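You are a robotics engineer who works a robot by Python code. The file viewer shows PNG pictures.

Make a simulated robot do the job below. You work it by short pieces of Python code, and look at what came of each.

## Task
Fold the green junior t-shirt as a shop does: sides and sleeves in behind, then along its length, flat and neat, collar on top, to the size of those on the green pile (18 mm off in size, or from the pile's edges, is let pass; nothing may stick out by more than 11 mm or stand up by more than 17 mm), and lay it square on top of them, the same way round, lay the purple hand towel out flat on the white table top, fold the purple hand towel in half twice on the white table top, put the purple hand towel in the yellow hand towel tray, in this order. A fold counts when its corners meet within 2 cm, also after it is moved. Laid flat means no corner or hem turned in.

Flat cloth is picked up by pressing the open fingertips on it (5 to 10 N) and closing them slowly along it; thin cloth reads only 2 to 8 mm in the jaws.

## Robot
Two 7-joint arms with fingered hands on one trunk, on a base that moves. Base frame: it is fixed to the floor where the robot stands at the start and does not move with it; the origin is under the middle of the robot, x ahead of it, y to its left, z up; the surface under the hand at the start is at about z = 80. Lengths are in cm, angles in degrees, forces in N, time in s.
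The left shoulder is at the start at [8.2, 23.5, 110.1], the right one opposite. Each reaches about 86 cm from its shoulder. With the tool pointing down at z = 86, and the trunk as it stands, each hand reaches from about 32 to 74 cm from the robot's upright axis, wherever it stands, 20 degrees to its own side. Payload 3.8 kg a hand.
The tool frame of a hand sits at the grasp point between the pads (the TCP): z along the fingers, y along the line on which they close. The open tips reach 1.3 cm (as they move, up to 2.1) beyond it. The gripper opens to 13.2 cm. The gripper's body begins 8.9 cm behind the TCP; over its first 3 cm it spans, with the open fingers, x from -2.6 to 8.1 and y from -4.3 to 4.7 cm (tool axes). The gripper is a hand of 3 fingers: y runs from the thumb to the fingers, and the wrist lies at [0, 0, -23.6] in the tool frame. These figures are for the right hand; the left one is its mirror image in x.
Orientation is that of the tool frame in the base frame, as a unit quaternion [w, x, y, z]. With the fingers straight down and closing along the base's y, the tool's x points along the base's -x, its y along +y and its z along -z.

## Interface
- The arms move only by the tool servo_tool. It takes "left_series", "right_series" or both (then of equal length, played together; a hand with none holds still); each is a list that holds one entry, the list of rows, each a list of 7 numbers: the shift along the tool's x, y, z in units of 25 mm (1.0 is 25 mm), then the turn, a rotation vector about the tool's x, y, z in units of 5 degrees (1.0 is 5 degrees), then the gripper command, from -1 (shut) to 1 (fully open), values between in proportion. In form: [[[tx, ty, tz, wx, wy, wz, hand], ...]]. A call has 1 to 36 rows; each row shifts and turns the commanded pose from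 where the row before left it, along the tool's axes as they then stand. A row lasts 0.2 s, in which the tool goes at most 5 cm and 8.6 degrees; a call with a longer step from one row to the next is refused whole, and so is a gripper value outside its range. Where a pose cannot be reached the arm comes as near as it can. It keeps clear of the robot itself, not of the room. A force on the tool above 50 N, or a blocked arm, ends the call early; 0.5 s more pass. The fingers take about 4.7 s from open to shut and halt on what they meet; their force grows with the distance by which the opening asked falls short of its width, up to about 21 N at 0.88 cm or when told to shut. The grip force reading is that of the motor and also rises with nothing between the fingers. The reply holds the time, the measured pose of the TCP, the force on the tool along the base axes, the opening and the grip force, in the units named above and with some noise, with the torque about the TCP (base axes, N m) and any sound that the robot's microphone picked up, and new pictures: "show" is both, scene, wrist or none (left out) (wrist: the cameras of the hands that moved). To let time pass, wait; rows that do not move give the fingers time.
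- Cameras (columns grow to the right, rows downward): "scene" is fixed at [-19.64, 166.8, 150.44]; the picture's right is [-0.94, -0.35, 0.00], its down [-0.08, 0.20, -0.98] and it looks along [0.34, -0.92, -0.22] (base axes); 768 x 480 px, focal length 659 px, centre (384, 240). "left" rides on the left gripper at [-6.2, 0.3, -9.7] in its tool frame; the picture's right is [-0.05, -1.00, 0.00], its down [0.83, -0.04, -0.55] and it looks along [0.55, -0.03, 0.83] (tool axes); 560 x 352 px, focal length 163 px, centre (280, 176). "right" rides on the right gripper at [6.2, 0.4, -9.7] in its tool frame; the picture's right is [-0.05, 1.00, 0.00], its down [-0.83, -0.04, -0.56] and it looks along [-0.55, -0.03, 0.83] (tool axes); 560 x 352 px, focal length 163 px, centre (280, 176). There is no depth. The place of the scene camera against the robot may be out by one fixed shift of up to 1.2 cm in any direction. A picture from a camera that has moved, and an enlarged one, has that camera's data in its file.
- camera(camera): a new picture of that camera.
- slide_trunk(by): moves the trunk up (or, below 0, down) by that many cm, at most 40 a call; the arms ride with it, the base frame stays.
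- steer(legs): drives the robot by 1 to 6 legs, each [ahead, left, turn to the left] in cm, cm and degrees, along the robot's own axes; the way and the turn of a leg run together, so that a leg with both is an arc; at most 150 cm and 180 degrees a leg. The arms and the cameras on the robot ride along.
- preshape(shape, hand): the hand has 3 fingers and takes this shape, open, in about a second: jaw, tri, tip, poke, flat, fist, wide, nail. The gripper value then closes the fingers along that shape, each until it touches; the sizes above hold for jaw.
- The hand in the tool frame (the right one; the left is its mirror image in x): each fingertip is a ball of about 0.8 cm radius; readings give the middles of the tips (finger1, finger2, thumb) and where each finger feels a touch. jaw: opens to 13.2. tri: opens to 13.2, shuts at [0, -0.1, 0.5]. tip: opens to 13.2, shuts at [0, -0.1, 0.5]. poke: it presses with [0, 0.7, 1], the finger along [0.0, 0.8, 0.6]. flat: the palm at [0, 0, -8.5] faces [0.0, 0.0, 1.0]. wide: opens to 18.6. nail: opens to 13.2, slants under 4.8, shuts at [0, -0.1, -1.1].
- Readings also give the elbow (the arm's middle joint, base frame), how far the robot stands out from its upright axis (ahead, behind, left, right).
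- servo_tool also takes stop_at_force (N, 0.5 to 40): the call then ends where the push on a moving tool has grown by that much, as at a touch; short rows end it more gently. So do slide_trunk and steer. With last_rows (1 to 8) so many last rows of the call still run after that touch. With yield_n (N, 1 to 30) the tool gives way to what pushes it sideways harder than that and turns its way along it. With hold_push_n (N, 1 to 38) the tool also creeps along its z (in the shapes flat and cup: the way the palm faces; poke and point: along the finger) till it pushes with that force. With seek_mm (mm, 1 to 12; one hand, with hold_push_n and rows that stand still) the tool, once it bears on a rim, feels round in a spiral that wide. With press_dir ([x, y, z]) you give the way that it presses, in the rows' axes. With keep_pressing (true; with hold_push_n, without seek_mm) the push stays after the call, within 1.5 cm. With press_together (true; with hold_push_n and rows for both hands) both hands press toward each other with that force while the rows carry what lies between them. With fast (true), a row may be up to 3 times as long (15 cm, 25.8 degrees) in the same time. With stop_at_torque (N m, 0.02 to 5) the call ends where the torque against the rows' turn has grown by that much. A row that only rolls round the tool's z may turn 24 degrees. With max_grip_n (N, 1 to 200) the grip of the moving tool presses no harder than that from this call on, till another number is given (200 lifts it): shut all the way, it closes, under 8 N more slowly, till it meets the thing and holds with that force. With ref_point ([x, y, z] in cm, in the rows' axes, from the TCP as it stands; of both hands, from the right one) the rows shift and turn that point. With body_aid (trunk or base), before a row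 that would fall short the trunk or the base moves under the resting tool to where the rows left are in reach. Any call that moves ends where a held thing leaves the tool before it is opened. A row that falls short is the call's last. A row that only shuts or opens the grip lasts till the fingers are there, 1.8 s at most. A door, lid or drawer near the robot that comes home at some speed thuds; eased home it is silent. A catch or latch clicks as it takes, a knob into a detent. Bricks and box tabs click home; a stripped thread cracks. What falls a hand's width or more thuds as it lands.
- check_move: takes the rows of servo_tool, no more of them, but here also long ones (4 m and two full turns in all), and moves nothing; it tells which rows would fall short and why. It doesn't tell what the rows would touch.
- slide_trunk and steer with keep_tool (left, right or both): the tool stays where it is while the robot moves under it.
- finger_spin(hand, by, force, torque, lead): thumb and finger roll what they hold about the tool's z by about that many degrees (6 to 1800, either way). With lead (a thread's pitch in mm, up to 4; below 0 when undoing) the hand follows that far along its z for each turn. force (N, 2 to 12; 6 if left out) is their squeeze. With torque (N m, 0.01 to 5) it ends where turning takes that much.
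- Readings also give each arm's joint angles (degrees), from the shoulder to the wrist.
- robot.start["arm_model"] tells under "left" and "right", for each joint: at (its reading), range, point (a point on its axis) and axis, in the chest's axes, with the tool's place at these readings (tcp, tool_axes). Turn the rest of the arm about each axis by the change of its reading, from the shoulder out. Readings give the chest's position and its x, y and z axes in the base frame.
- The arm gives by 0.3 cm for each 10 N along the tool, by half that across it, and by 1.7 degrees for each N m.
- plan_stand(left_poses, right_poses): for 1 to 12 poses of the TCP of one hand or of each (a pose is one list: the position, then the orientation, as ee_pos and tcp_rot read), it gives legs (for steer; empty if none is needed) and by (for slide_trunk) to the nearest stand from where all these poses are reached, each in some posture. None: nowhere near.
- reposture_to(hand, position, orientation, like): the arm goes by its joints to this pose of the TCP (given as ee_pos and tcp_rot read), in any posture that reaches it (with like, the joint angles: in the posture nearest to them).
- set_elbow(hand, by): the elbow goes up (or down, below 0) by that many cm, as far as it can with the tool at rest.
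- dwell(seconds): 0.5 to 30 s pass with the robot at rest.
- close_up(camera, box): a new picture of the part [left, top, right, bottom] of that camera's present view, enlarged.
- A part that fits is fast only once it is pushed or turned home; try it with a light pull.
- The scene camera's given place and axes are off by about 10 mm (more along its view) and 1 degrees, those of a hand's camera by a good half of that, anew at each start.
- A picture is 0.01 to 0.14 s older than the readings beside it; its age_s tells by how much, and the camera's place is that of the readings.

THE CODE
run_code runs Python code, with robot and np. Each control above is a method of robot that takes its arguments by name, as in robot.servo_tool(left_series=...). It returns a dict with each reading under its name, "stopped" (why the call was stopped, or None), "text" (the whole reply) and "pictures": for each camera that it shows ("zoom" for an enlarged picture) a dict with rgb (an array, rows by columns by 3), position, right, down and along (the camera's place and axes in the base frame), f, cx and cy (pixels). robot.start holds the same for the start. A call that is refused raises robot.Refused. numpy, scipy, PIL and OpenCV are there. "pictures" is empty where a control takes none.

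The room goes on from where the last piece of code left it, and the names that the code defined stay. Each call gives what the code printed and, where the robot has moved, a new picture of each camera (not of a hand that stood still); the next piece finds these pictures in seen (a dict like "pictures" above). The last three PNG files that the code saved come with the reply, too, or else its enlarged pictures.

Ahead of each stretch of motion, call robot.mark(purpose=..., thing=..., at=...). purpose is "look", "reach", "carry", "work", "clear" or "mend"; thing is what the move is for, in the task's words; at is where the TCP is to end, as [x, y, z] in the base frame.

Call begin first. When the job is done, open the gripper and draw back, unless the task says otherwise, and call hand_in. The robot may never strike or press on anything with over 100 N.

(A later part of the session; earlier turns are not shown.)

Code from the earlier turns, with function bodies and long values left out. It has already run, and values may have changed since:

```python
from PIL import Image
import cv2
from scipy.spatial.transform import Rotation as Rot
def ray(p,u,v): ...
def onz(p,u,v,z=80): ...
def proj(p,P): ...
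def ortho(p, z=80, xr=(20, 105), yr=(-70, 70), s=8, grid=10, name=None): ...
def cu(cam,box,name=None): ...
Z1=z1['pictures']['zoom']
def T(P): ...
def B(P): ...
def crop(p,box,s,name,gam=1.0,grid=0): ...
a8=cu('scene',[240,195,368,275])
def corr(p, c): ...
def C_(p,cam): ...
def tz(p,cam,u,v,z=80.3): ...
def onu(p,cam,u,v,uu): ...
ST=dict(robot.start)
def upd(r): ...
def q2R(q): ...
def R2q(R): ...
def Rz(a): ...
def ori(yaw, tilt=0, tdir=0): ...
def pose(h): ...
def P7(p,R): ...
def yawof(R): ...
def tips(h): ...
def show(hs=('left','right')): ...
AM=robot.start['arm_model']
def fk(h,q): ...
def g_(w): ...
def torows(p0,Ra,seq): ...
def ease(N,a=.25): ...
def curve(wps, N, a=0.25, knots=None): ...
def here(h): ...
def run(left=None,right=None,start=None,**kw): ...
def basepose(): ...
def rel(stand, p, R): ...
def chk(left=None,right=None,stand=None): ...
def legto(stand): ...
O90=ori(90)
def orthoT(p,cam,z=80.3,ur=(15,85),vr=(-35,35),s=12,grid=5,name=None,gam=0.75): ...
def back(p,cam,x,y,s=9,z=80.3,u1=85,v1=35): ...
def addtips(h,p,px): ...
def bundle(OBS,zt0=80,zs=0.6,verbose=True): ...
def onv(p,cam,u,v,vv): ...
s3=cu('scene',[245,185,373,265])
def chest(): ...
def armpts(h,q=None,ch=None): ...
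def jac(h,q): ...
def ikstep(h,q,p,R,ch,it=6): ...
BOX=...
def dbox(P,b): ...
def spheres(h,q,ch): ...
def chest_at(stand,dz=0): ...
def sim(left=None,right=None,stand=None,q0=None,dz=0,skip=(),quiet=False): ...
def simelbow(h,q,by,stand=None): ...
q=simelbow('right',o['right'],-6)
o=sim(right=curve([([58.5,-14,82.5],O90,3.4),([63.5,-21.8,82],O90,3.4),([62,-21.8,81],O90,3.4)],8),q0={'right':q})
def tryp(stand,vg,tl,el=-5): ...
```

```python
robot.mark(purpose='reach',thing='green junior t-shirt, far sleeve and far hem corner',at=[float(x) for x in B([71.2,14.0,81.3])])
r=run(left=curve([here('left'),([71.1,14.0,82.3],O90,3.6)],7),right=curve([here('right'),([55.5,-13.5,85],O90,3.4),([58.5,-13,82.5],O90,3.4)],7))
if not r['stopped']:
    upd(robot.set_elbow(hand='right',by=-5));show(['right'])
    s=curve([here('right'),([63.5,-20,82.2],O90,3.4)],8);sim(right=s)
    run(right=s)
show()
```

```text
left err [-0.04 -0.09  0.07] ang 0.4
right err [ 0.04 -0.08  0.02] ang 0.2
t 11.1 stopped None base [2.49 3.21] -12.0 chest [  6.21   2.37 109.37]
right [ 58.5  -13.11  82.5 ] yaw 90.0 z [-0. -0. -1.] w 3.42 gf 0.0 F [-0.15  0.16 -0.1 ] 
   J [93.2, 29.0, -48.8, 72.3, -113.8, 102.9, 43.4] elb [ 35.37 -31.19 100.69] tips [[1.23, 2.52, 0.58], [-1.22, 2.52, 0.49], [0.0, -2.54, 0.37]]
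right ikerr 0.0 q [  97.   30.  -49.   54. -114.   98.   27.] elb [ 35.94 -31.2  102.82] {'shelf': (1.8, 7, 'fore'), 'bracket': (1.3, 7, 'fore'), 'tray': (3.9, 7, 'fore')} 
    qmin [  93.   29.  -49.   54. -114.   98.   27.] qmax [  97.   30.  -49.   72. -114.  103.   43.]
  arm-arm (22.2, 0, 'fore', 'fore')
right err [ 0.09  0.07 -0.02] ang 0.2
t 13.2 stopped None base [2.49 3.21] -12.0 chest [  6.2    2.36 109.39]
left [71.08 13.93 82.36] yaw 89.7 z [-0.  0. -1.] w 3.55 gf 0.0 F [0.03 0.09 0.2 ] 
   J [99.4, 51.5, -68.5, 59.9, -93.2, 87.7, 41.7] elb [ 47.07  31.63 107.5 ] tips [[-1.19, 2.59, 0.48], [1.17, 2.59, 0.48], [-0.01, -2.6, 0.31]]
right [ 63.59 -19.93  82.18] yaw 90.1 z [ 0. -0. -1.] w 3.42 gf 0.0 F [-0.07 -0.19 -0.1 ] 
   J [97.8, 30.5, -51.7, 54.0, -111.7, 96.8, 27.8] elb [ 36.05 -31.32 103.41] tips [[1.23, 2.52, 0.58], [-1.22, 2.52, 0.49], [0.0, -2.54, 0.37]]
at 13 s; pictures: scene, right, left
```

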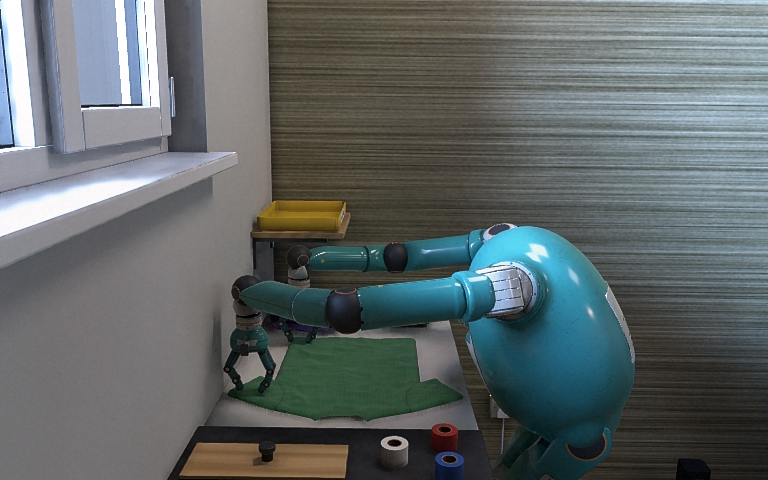

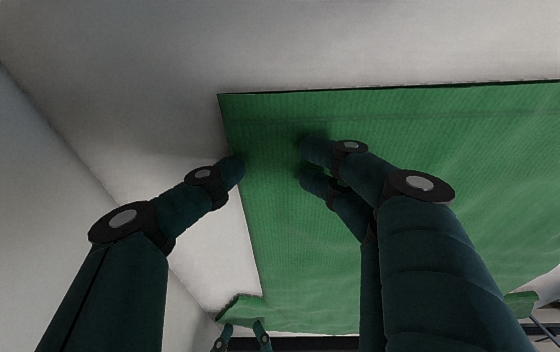

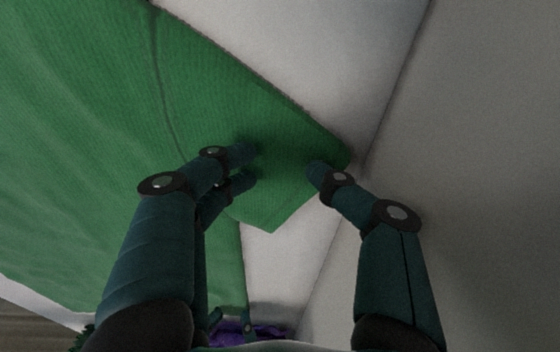

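```python
def marks(im,pts,ur,vr,s,col=(255,0,0)):
    for P in pts: cv2.circle(im,(int((vr[1]-P[1])*s),int((ur[1]-P[0])*s)),int(.25*s),col,2)
    return im
def near(h,z=80.1,d=9,s=30,box=[140,40,420,260],p=None):
    p=p or cu(h,box);c=pose(h)[0];ur=(c[0]-d,c[0]+d);vr=(c[1]-d,c[1]+d)
    return marks(orthoT(p,h,z=z,ur=ur,vr=vr,s=s,grid=2,gam=.6),tips(h),ur,vr,s)
Image.fromarray(np.hstack([near('left'),near('right')])).save('c1.png')
print(tips('left'),tips('right'))
s4=cu('scene',[210,300,370,400],'c2.png')
```

```text
[[68.5  15.13 81.89]
 [68.48 12.77 81.89]
 [73.68 13.93 82.04]] [[ 61.07 -21.17  81.6 ]
 [ 61.07 -18.72  81.69]
 [ 66.13 -19.93  81.81]]
at 13 s; pictures: c1.png, c2.png
```

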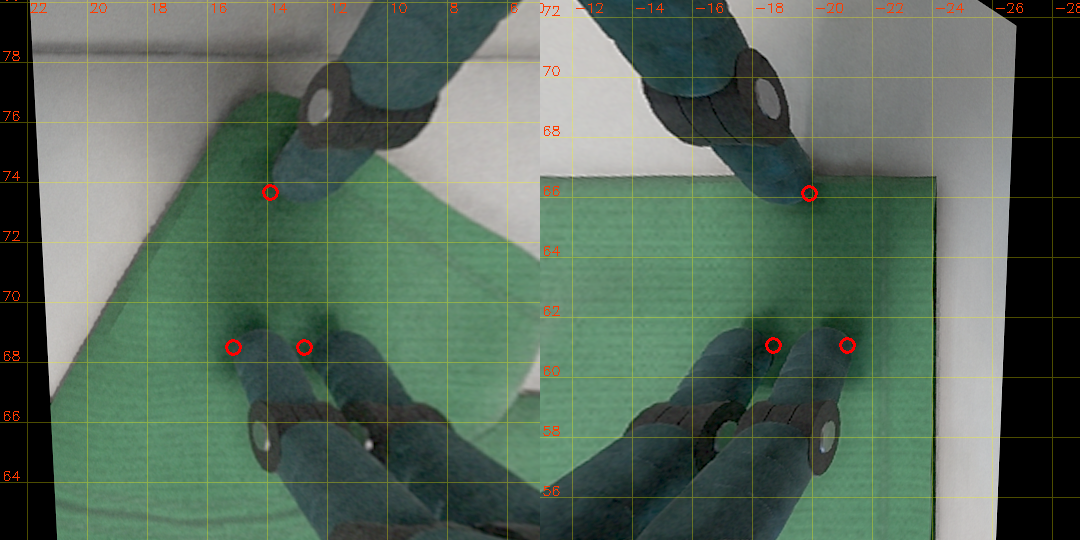

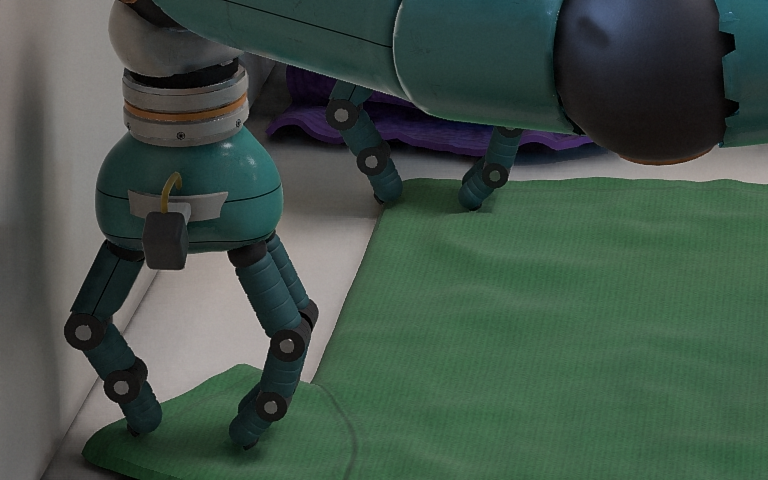

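```python
def pinch(h,shift,n0=7,n1=12,n2=3,dz=-.4,wend=0):
    p,R,w=here(h);shift=np.array(shift,float)
    s=[(p+[0,0,dz*min(1,(i+1)/2)],R,w) for i in range(n0)];p=s[-1][0]
    s+=[(p+shift*(i+1)/n1,R,w+(wend-w)*(i+1)/n1) for i in range(n1)]
    return s+[s[-1]]*n2
robot.mark(purpose='reach',thing='green junior t-shirt, pinch far sleeve and side seam',at=[float(x) for x in B([69.5,14.0,81.2])])
r=run(left=pinch('left',[-1.6,0,0]),right=pinch('right',[-1.5,0,0]),hold_push_n=7)
print(r['text']);show()
s4=cu('scene',[210,300,370,400],'c2.png')
l=cu('left',[180,90,400,230]);rr=cu('right',[170,70,390,210])
Image.fromarray((255*(np.hstack([l['rgb'],rr['rgb']])/255.)**.6).astype(np.uint8)).save('c1.png')
```

```text
left err [ 0.14 -0.06 -0.95] ang 0.3
right err [ 0.1   0.06 -0.63] ang 0.6
time_s: 17.7
left_ee_pos: [60.68, 36.84, 81.01]
left_tcp_rot: [-0.001, 0.818, -0.576, 0.0]
left_contact_force: [1.5, 0.6, 7.7]
left_mean force: [1.52, 0.66, 7.6]
left_ft_torque: [0.02, 0.04, 0.0]
left_width: 0.83
left_gripper_force: 20.8
left_shape: jaw
left_fingertips: [[-1.15, 0.59, 0.24], [1.19, 0.78, 0.3], [0.02, -0.57, 0.09]]
left_joint angles: [97.2, 53.3, -68.5, 65.5, -93.8, 86.0, 45.1]
left_elbow: [32.59, 46.92, 106.79]
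right_ee_pos: [65.23, 2.6, 81.15]
right_tcp_rot: [-0.004, 0.82, -0.573, -0.003]
right_contact_force: [1.1, 1.0, 7.7]
right_mean force: [1.13, 0.88, 7.39]
right_ft_torque: [0.06, 0.0, 0.0]
right_width: 0.94
right_gripper_force: 21.1
right_shape: jaw
right_fingertips: [[1.21, 0.71, 0.2], [-1.27, 0.7, 0.3], [0.01, -0.78, 0.11]]
right_joint angles: [95.0, 32.6, -51.5, 59.8, -111.3, 96.5, 30.4]
right_elbow: [44.3, -18.8, 102.19]
left joints allow a turn about the tool's z of: [210.0, -120.0]
right joints allow a turn about the tool's z of: [150.0, -200.0]
trunk travel left (down, up): [-39.3, 8.8]
robot x, y, heading: [1.24, 3.87, 8.0]
stands out: [69.0, 28.0, 45.0, 36.0]
chest position: [4.9, 4.32, 109.38]
chest axes: [[0.9004, 0.1264, -0.4163], [-0.139, 0.9903, 0.0], [0.4123, 0.0579, 0.9092]]
stops so far: 1
t 17.7 stopped None base [2.49 3.21] -12.0 chest [  6.08   2.38 109.38]
left [69.62 13.86 81.01] yaw 89.7 z [ 0.  0. -1.] w 0.83 gf 20.8 F [1.61 0.05 7.7 ] 
   J [97.2, 53.3, -68.5, 65.5, -93.8, 86.0, 45.1] elb [ 46.67  32.94 106.79] tips [[-1.15, 0.59, 0.24], [1.19, 0.78, 0.3], [0.02, -0.57, 0.09]]
right [ 62.19 -19.87  81.15] yaw 90.1 z [ 0.    0.01 -1.  ] w 0.94 gf 21.1 F [1.38 0.56 7.7 ] 
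   J [95.0, 32.6, -51.5, 59.8, -111.3, 96.5, 30.4] elb [ 35.2  -32.82 102.19] tips [[1.21, 0.71, 0.2], [-1.27, 0.7, 0.3], [0.01, -0.78, 0.11]]
at 18 s; pictures: scene, right, left, c2.png, c1.png
```

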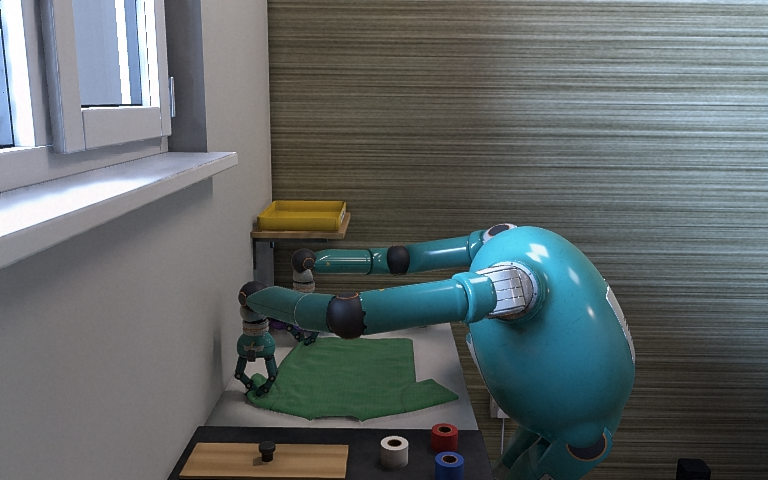

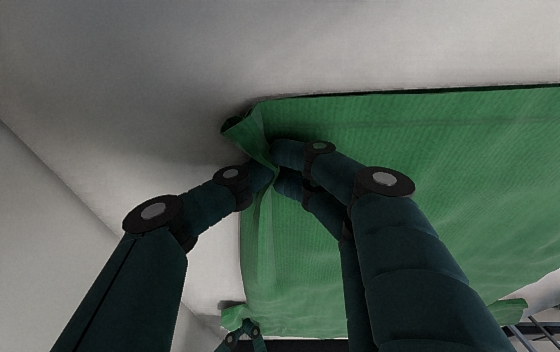

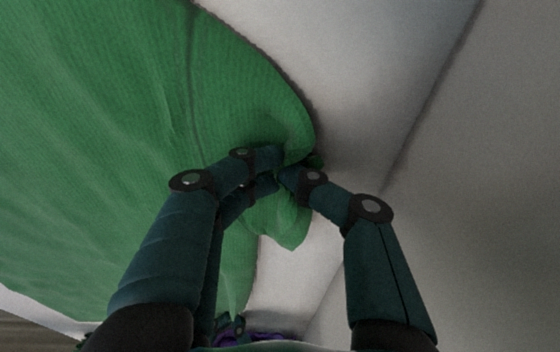

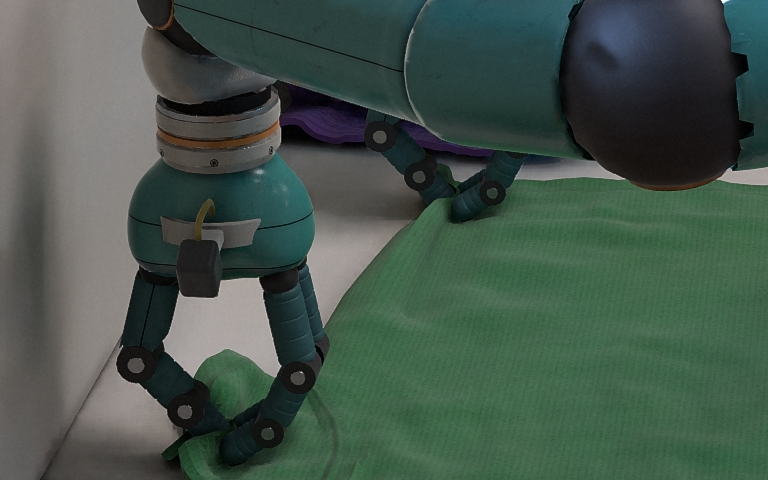

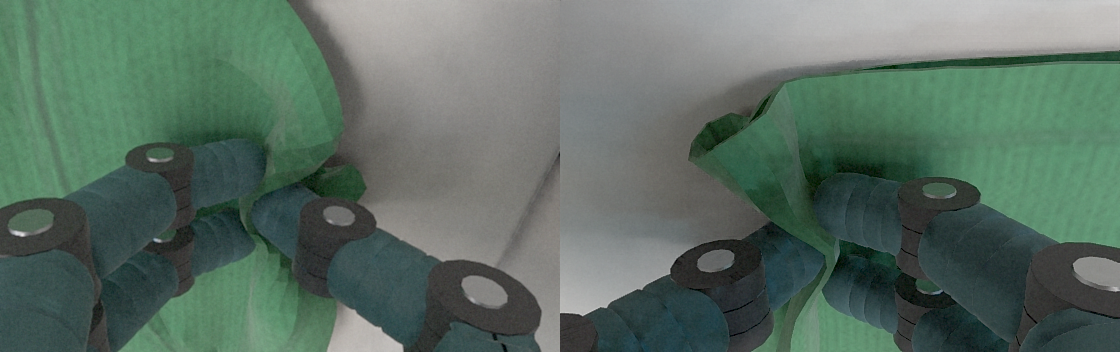

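```python
def sc(box=[205,300,485,440]): return cu('scene',box)
def cam(h): return robot.camera(camera=h)['pictures'][h]
p=sc()
Image.fromarray(np.hstack([orthoT(Z1,'scene',z=80.0,s=9),orthoT(p,'scene',z=80.0,s=9)])).save('c1.png')
Image.fromarray(np.hstack([orthoT(cam('left'),'left',z=80.0,s=9),orthoT(cam('right'),'right',z=80.0,s=9)])).save('c2.png')
Image.fromarray(np.hstack([near('left',z=80.3),near('right',z=80.3)])).save('c3.png')
```

```text
at 18 s; pictures: c1.png, c2.png, c3.png
```

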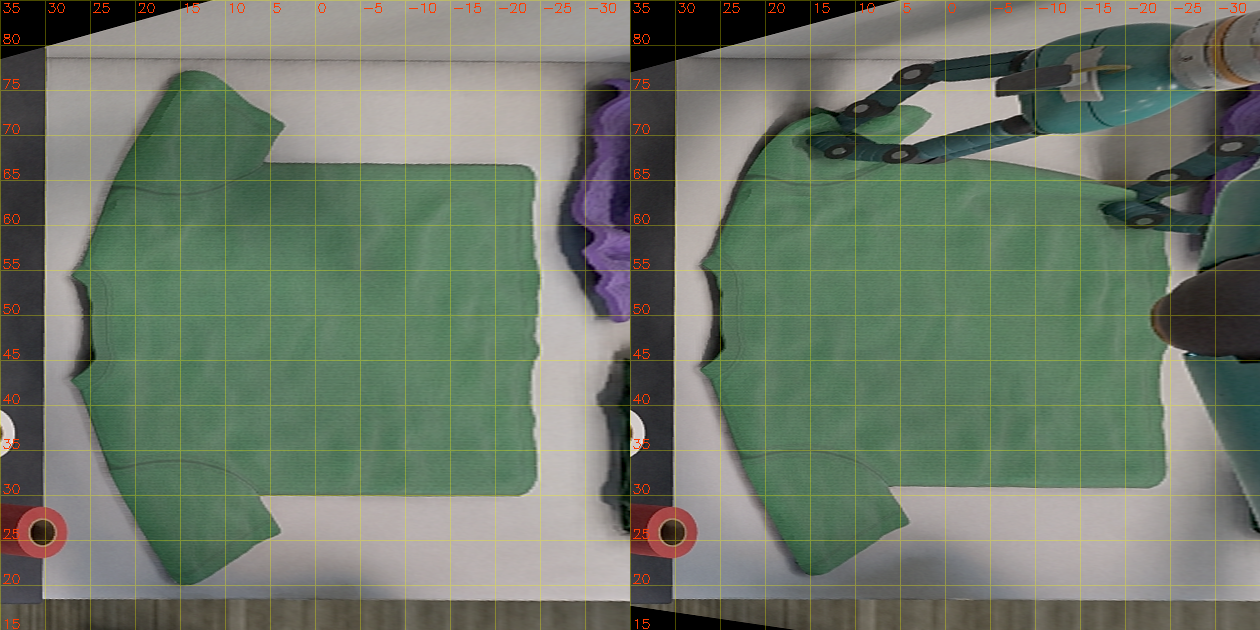

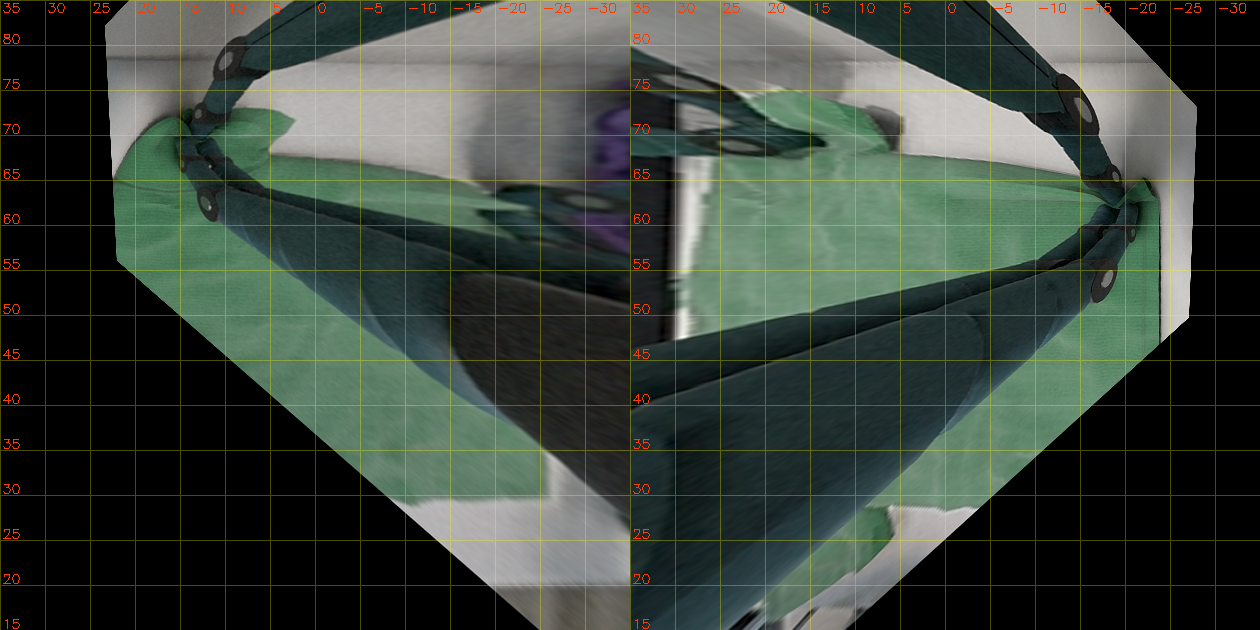

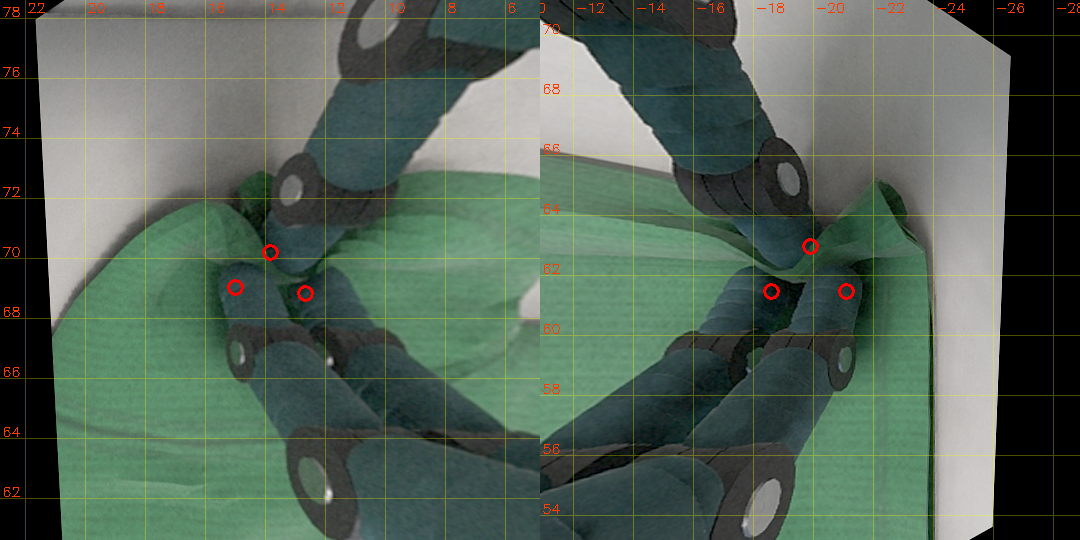

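```python
L=curve([here('left'),([68.3,13.9,85],O90,0),([64.5,14,88.2],O90,0),([59.7,14.1,89.3],O90,0),([55,14.1,88],O90,0),([52.3,14.2,85.6],O90,0)],20,knots=[0,1,2,3,4,4.8])
Rr=curve([here('right'),([61.7,-19.9,82.4],ori(90,8,-75),0),([60.6,-19.9,83.1],ori(90,13,-65),0),([59.3,-19.9,83.4],ori(90,14,-55),0),([58,-19.9,83.2],ori(90,13,-45),0),([57.2,-19.9,82.7],ori(90,10,-40),0)],20,knots=[0,1,2,3,4,4.8])
sim(left=L,right=Rr)
```

```text
left ikerr 0.0 q [ 94.  72. -65. 115. -90.  88.  76.] elb [ 42.44  42.44 110.07] {'wall': (3.9, 0, 'palm')} 
    qmin [ 94.  53. -69.  65. -94.  86.  45.] qmax [100.  72. -64. 115. -87.  93.  76.]
right ikerr 0.0 q [  90.   41.  -53.   88. -117.  100.   47.] elb [ 32.58 -37.55 101.33] {'shelf': (2.0, 5, 'fore'), 'bracket': (1.9, 0, 'fore'), 'tray': (4.3, 5, 'fore')} 
    qmin [  90.   32.  -57.   60. -119.   97.   31.] qmax [  97.   41.  -52.   88. -111.  102.   48.]
  arm-arm (21.9, 11, 'wrist', 'fore')
at 18 s; pictures: none, as the robot has not moved
```

```python
def mk(purpose,thing,at): robot.mark(purpose=purpose,thing=thing,at=[float(x) for x in B(at)])
def gm(im,g=.65): return (255*(im/255.)**g).astype(np.uint8)
mk('work','green junior t-shirt, fold far side and sleeve in',[50,14.2,82.1])
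r=run(left=L,right=Rr);show()
p=cu('scene',[240,310,440,435],'c1.png')
l=cu('left',[100,20,460,280]);rr=cu('right',[100,30,460,290])
Image.fromarray(gm(np.hstack([l['rgb'],rr['rgb']]))).save('c2.png')
```

```text
left err [-0.06 -0.08 -0.36] ang 0.3
right err [-0.04 -0.04 -0.43] ang 0.3
t 22.1 stopped None base [2.49 3.21] -12.0 chest [  6.21   2.36 109.37]
left [52.24 14.12 85.24] yaw 90.2 z [-0. -0. -1.] w 0.7 gf 21.3 F [ 0.27 -0.42 -0.1 ] 
   J [92.6, 72.2, -63.8, 115.3, -90.2, 88.6, 76.8] elb [ 42.47  42.43 109.6 ] tips [[-1.14, 0.63, 0.29], [1.19, 0.78, 0.3], [0.02, -0.57, 0.09]]
right [ 57.16 -19.94  82.27] yaw 90.6 z [ 0.13 -0.12 -0.98] w 0.83 gf 21.3 F [-0.03  0.22  0.2 ] 
   J [90.0, 41.2, -53.5, 87.9, -116.7, 99.9, 47.1] elb [ 32.59 -37.64 101.2 ] tips [[1.19, 0.66, 0.27], [-1.27, 0.7, 0.3], [0.06, -0.7, 0.1]]
at 22 s; pictures: scene, right, left, c1.png, c2.png
```

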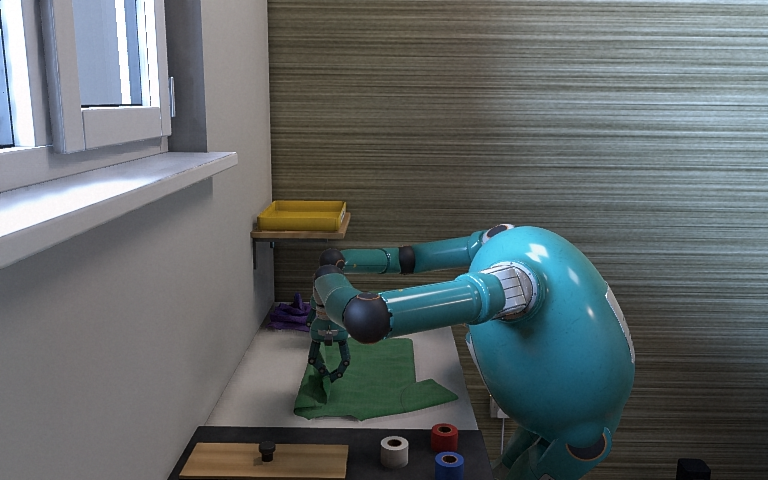

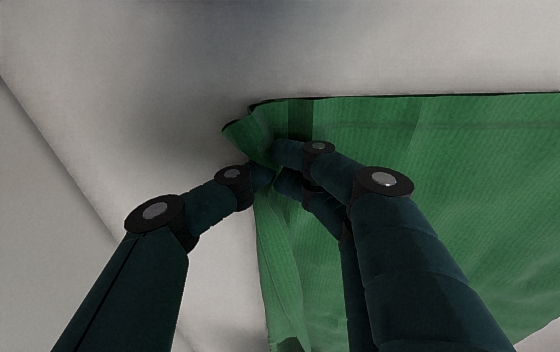

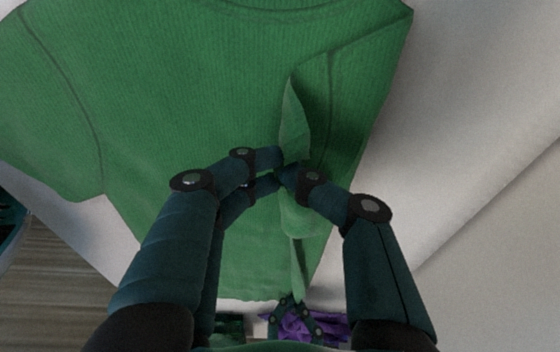

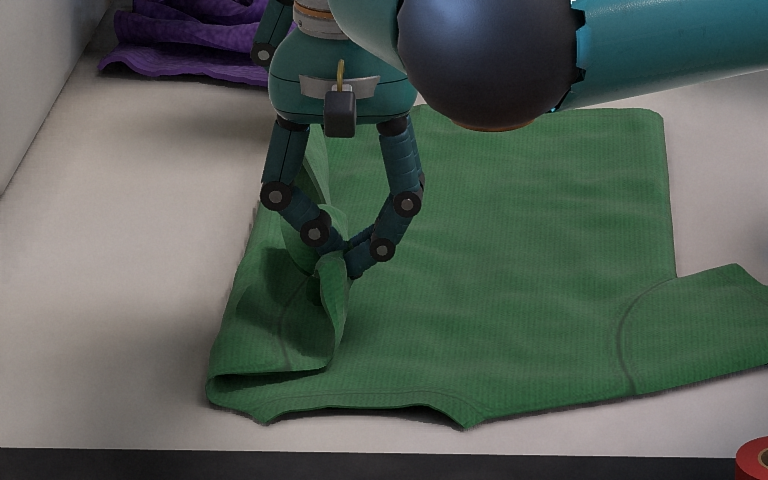

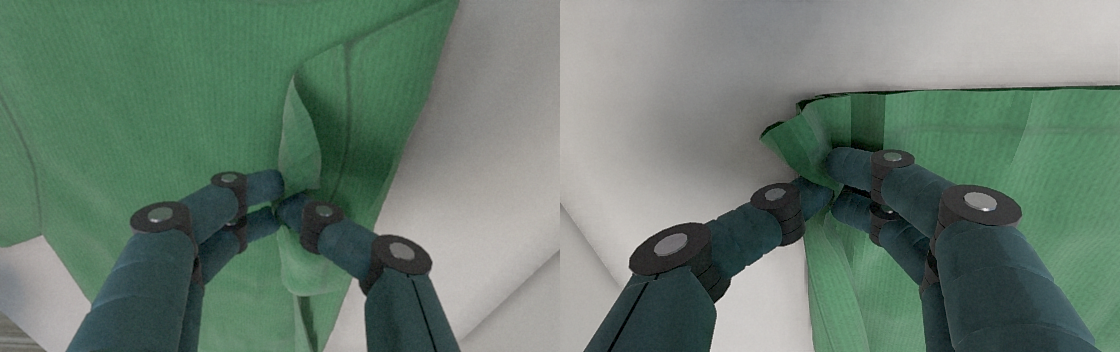

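```python
rr=cu('right',[200,80,360,200],None);crop(rr,[0,0,560,352],2,'c1.png',.55)
rr=cu('right',[180,170,400,352],None);crop(rr,[0,0,560,352],2,'c2.png',.55)
Image.fromarray(np.hstack([orthoT(sc(),'scene',z=80.2,s=9),orthoT(cam('left'),'left',z=80.3,s=9)])).save('c3.png')
```

```text
at 22 s; pictures: c1.png, c2.png, c3.png
```

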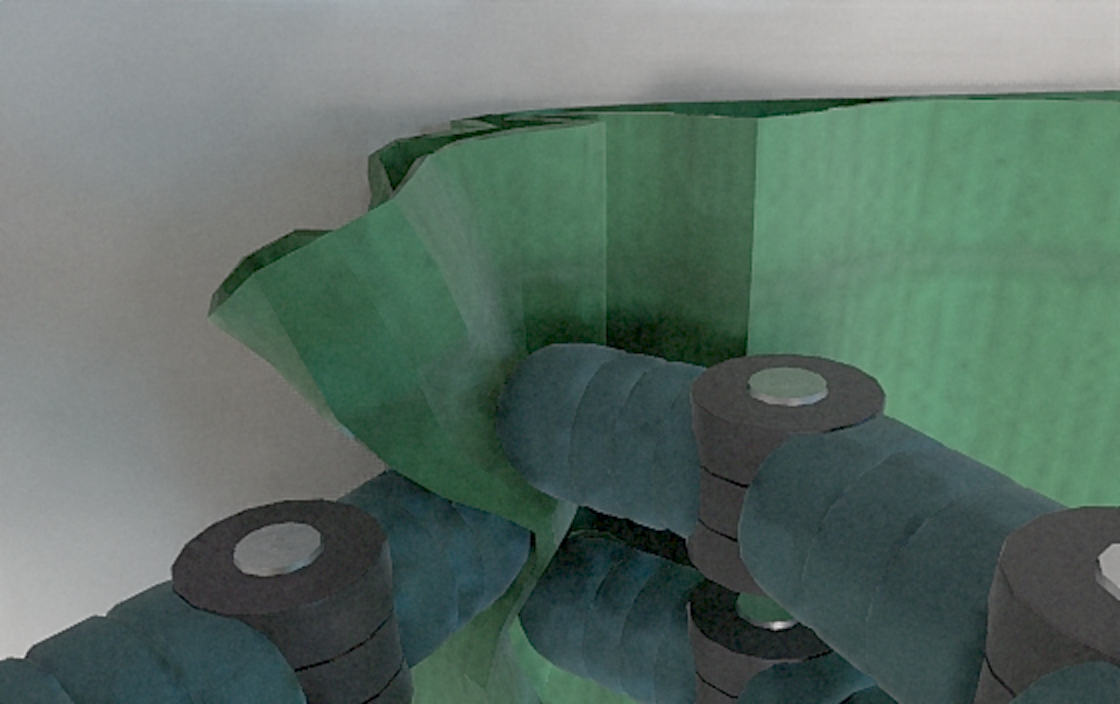

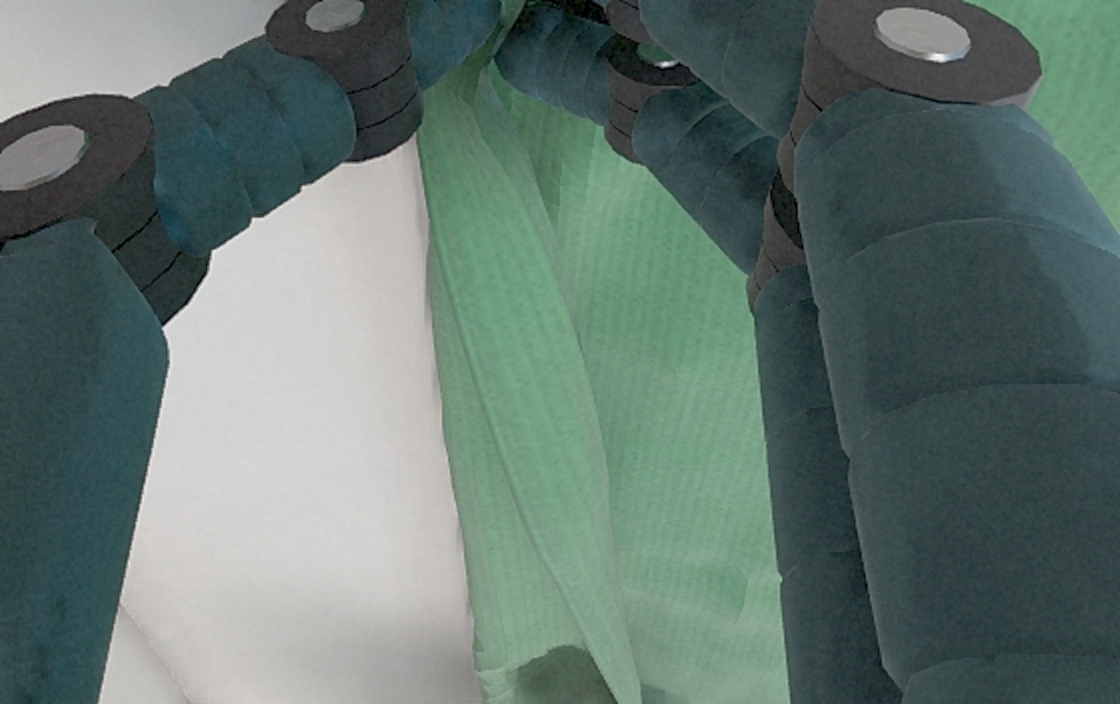

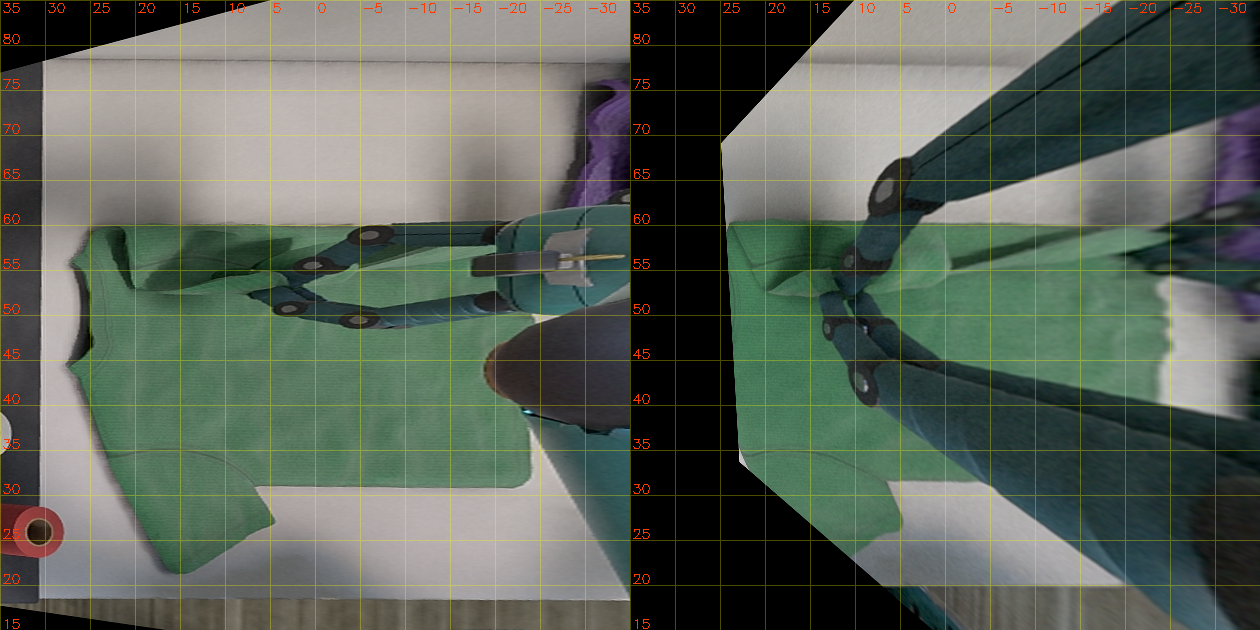

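```python
L=curve([here('left'),([51.6,14.0,84.8],ori(90,12,0),0),([50.4,13.9,83.0],ori(90,28,0),0)],12)
Rr=curve([here('right'),([57.2,-20.1,84.2],ori(90,20,-35),0),([55.2,-20.2,83.2],ori(90,32,-10),0)],12)
sim(left=L,right=Rr)
r=run(left=L,right=Rr);show()
p=cu('scene',[240,310,440,435],'c1.png')
l=cu('left',[100,20,460,280]);rr=cu('right',[100,30,460,290])
Image.fromarray(gm(np.hstack([l['rgb'],rr['rgb']]))).save('c2.png')
Image.fromarray(np.hstack([orthoT(sc(),'scene',z=80.2,s=9),orthoT(cam('right'),'right',z=80.3,s=9)])).save('c3.png')
```

```text
left ikerr 0.0 q [  86.   73.  -69.  140. -128.   90.  101.] elb [ 41.67  43.55 107.15] {} 
    qmin [  86.   72.  -69.  116. -128.   86.   77.] qmax [ 93.  74. -64. 140. -91.  90. 101.]
right ikerr 0.0 q [  80.   52.  -54.  116. -136.   90.   62.] elb [ 27.52 -43.39  99.3 ] {'shelf': (2.8, 1, 'fore'), 'bracket': (5.4, 0, 'fore'), 'tray': (5.4, 1, 'fore')} 
    qmin [  80.   41.  -55.   89. -136.   90.   48.] qmax [  90.   52.  -54.  116. -117.  100.   62.]
  arm-arm (22.0, 4, 'fore', 'fore')
left err [ 0.01  0.06 -0.01] ang 0.0
right err [ 0.   -0.02 -0.03] ang 0.2
t 25.0 stopped None base [2.49 3.21] -12.0 chest [  6.15   2.35 109.47]
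left [50.41 13.96 82.99] yaw 90.0 z [ 0.47 -0.   -0.88] w 0.69 gf 20.9 F [ 0.31 -0.32  0.  ] 
   J [87.2, 72.8, -70.4, 140.2, -128.5, 89.2, 102.0] elb [ 41.68  43.46 107.69] tips [[-1.14, 0.63, 0.29], [1.19, 0.78, 0.3], [0.02, -0.57, 0.09]]
right [ 55.2  -20.22  83.17] yaw 91.8 z [ 0.52 -0.09 -0.85] w 0.82 gf 20.7 F [-0.4   0.36 -0.5 ] 
   J [79.9, 51.7, -53.8, 115.5, -136.3, 89.5, 61.6] elb [ 27.4  -43.4   99.29] tips [[1.11, 0.64, 0.27], [-1.27, 0.7, 0.3], [-0.09, -0.7, 0.16]]
at 25 s; pictures: scene, right, left, c1.png, c2.png, c3.png
```

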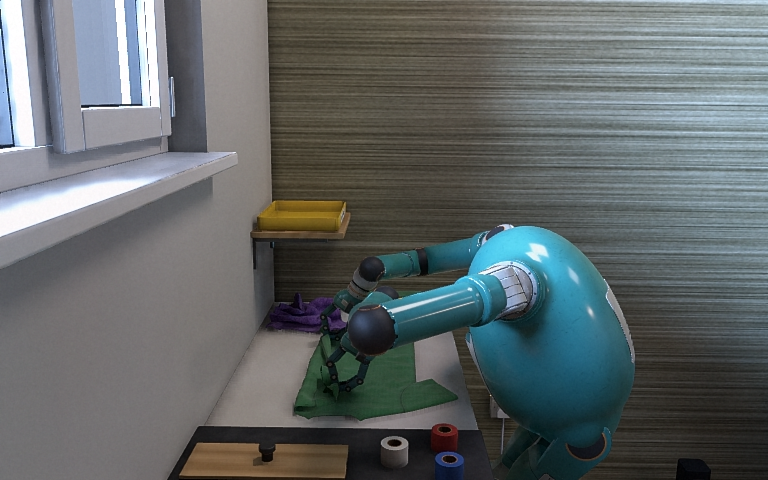

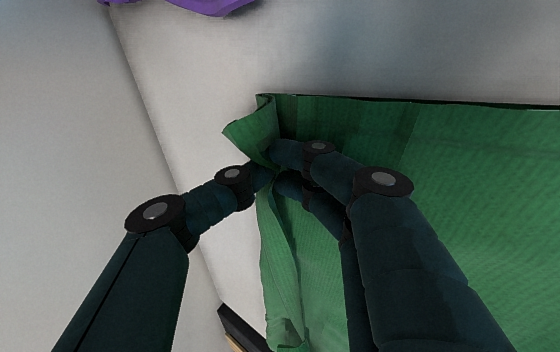

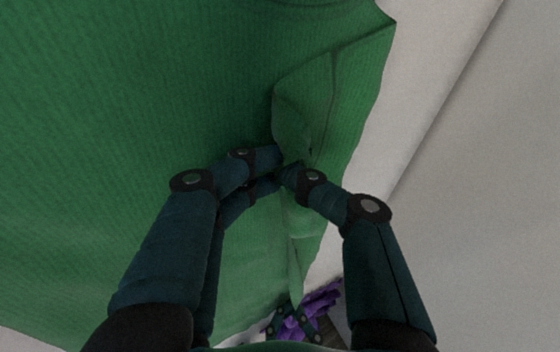

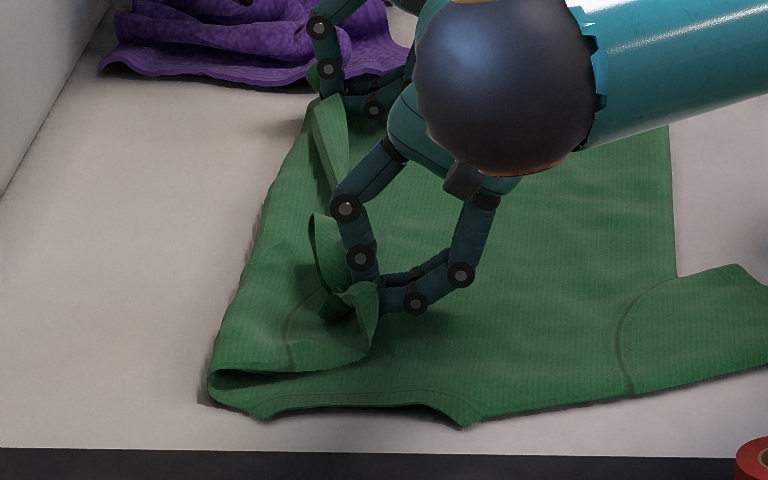

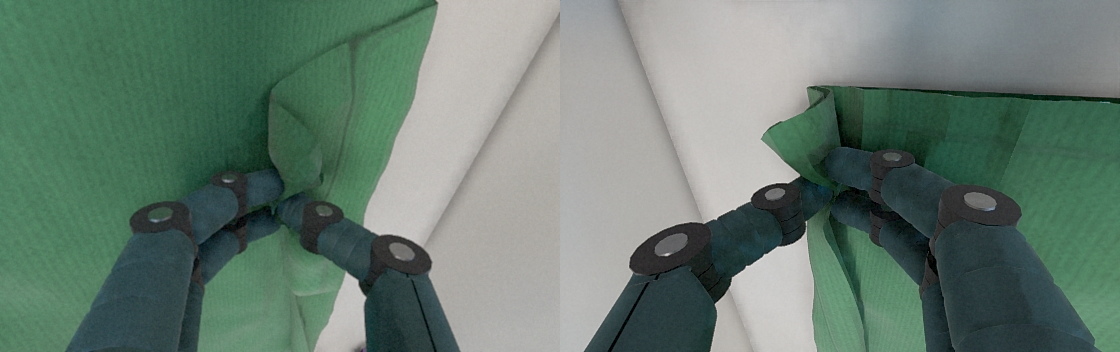

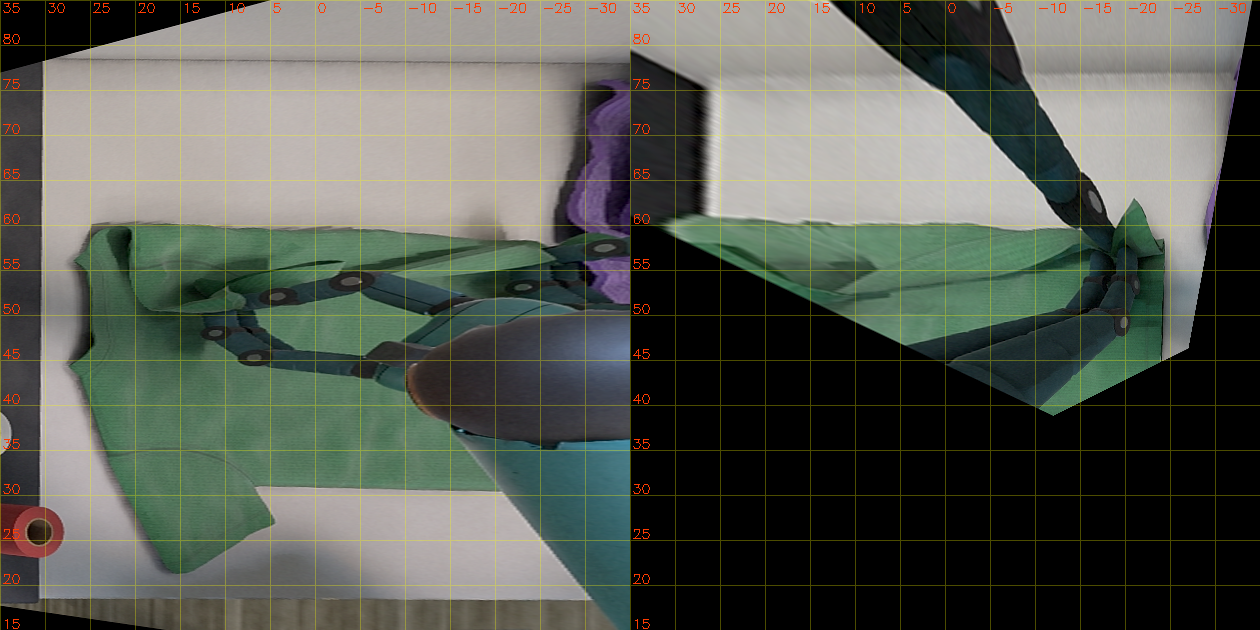

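```python
mk('clear','green junior t-shirt, let go of far flap',[50,13.9,83])
def opn(h,low,w,shift):
    p,R,_=here(h);a=(p+low,R,0);b=(p+low+np.array(shift),R,w)
    return curve([(p,R,0),a],4)+curve([a,b],7,a=0)+[b]
r=run(left=opn('left',[-.3,0,-.5],2.4,[-.3,0,.6]),right=opn('right',[.2,0,-.8],2.4,[-.3,0,.6]));show()
def views(box=[240,310,440,435],lb=[100,20,460,280],rb=[100,30,460,290]):
    cu('scene',box,'c1.png')
    l=cu('left',lb);rr=cu('right',rb)
    Image.fromarray(gm(np.hstack([l['rgb'],rr['rgb']]))).save('c2.png')
views()
```

```text
left err [-0.03  0.04  0.09] ang 0.0
right err [-0.08  0.04  0.1 ] ang 0.1
t 27.6 stopped None base [2.49 3.21] -12.0 chest [  6.14   2.35 109.47]
left [49.79 14.   83.18] yaw 90.0 z [ 0.47 -0.   -0.88] w 2.37 gf 0.0 F [0.26 0.12 0.  ] 
   J [87.1, 72.8, -70.1, 141.5, -128.3, 90.1, 102.8] elb [ 41.71  43.57 107.68] tips [[-1.19, 2.05, 0.63], [1.16, 2.0, 0.5], [-0.01, -2.19, 0.42]]
right [ 55.03 -20.18  83.07] yaw 91.8 z [ 0.52 -0.09 -0.85] w 2.37 gf 0.0 F [-0.15  0.16 -0.3 ] 
   J [79.7, 51.7, -53.8, 115.8, -136.5, 89.6, 61.8] elb [ 27.41 -43.38  99.21] tips [[1.12, 1.87, 0.47], [-1.14, 1.98, 0.52], [-0.02, -2.15, 0.44]]
at 28 s; pictures: scene, right, left, c1.png, c2.png
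```

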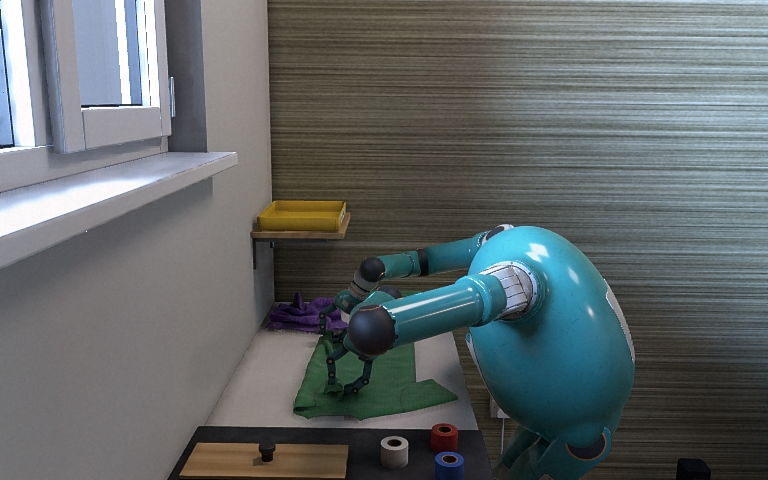

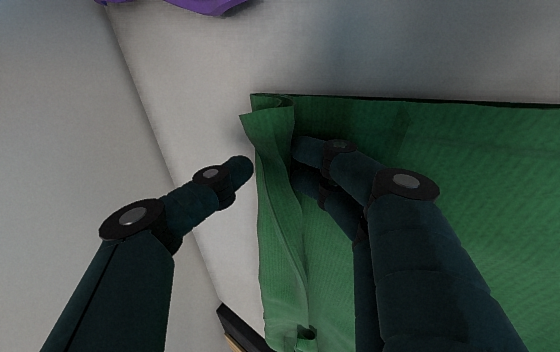

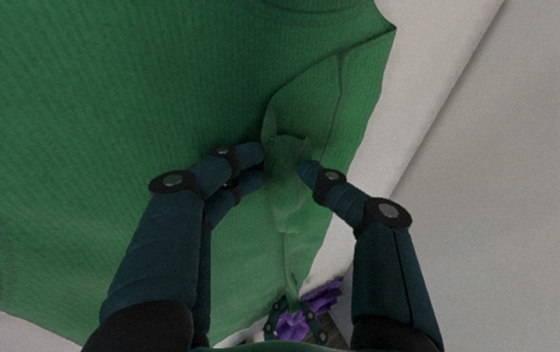

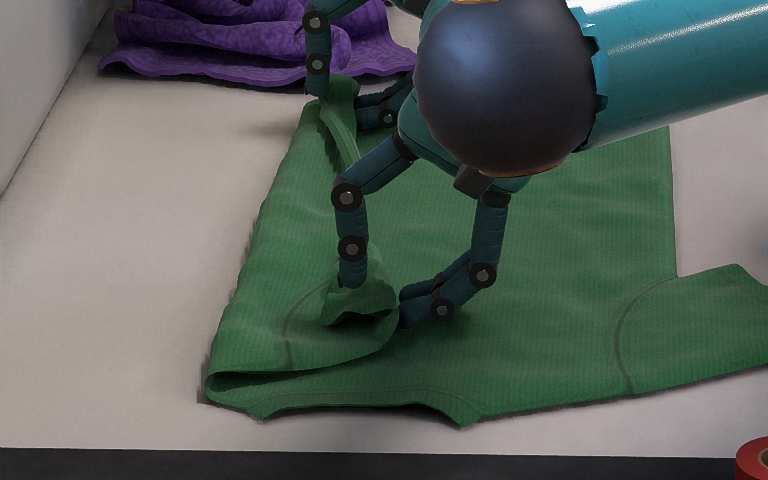

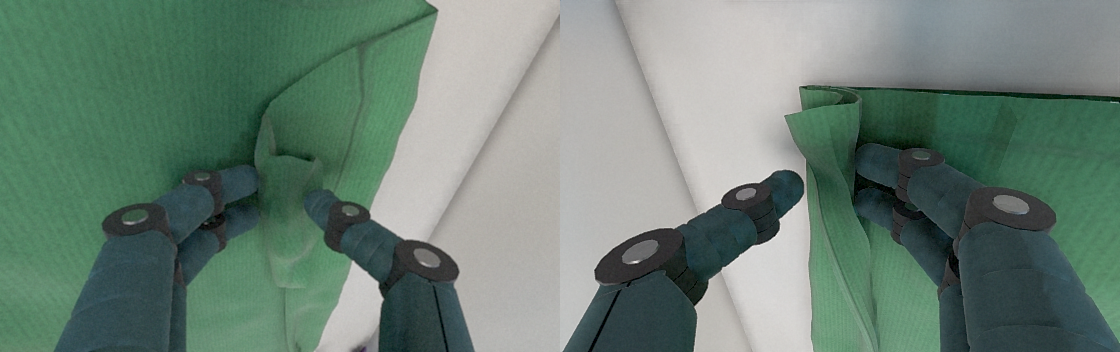

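```python
pl=cu('left',[200,70,380,320]);pr=cu('right',[190,70,400,352]);ps=cu('scene',[280,320,408,420])
crop(pl,[100,0,460,352],2.6,'c1.png',.55,20);crop(pr,[100,0,460,352],2.6,'c2.png',.55,20);crop(ps,[80,0,500,480],2,'c3.png',.55,20)
print(tips('left'),tips('right'))
```

```text
[[48.28 15.19 81.66]
 [48.26 12.84 81.8 ]
 [51.92 14.   83.84]] [[ 53.65 -21.39  81.8 ]
 [ 53.64 -19.15  81.49]
 [ 57.09 -20.14  83.81]]
at 28 s; pictures: c1.png, c2.png, c3.png
```

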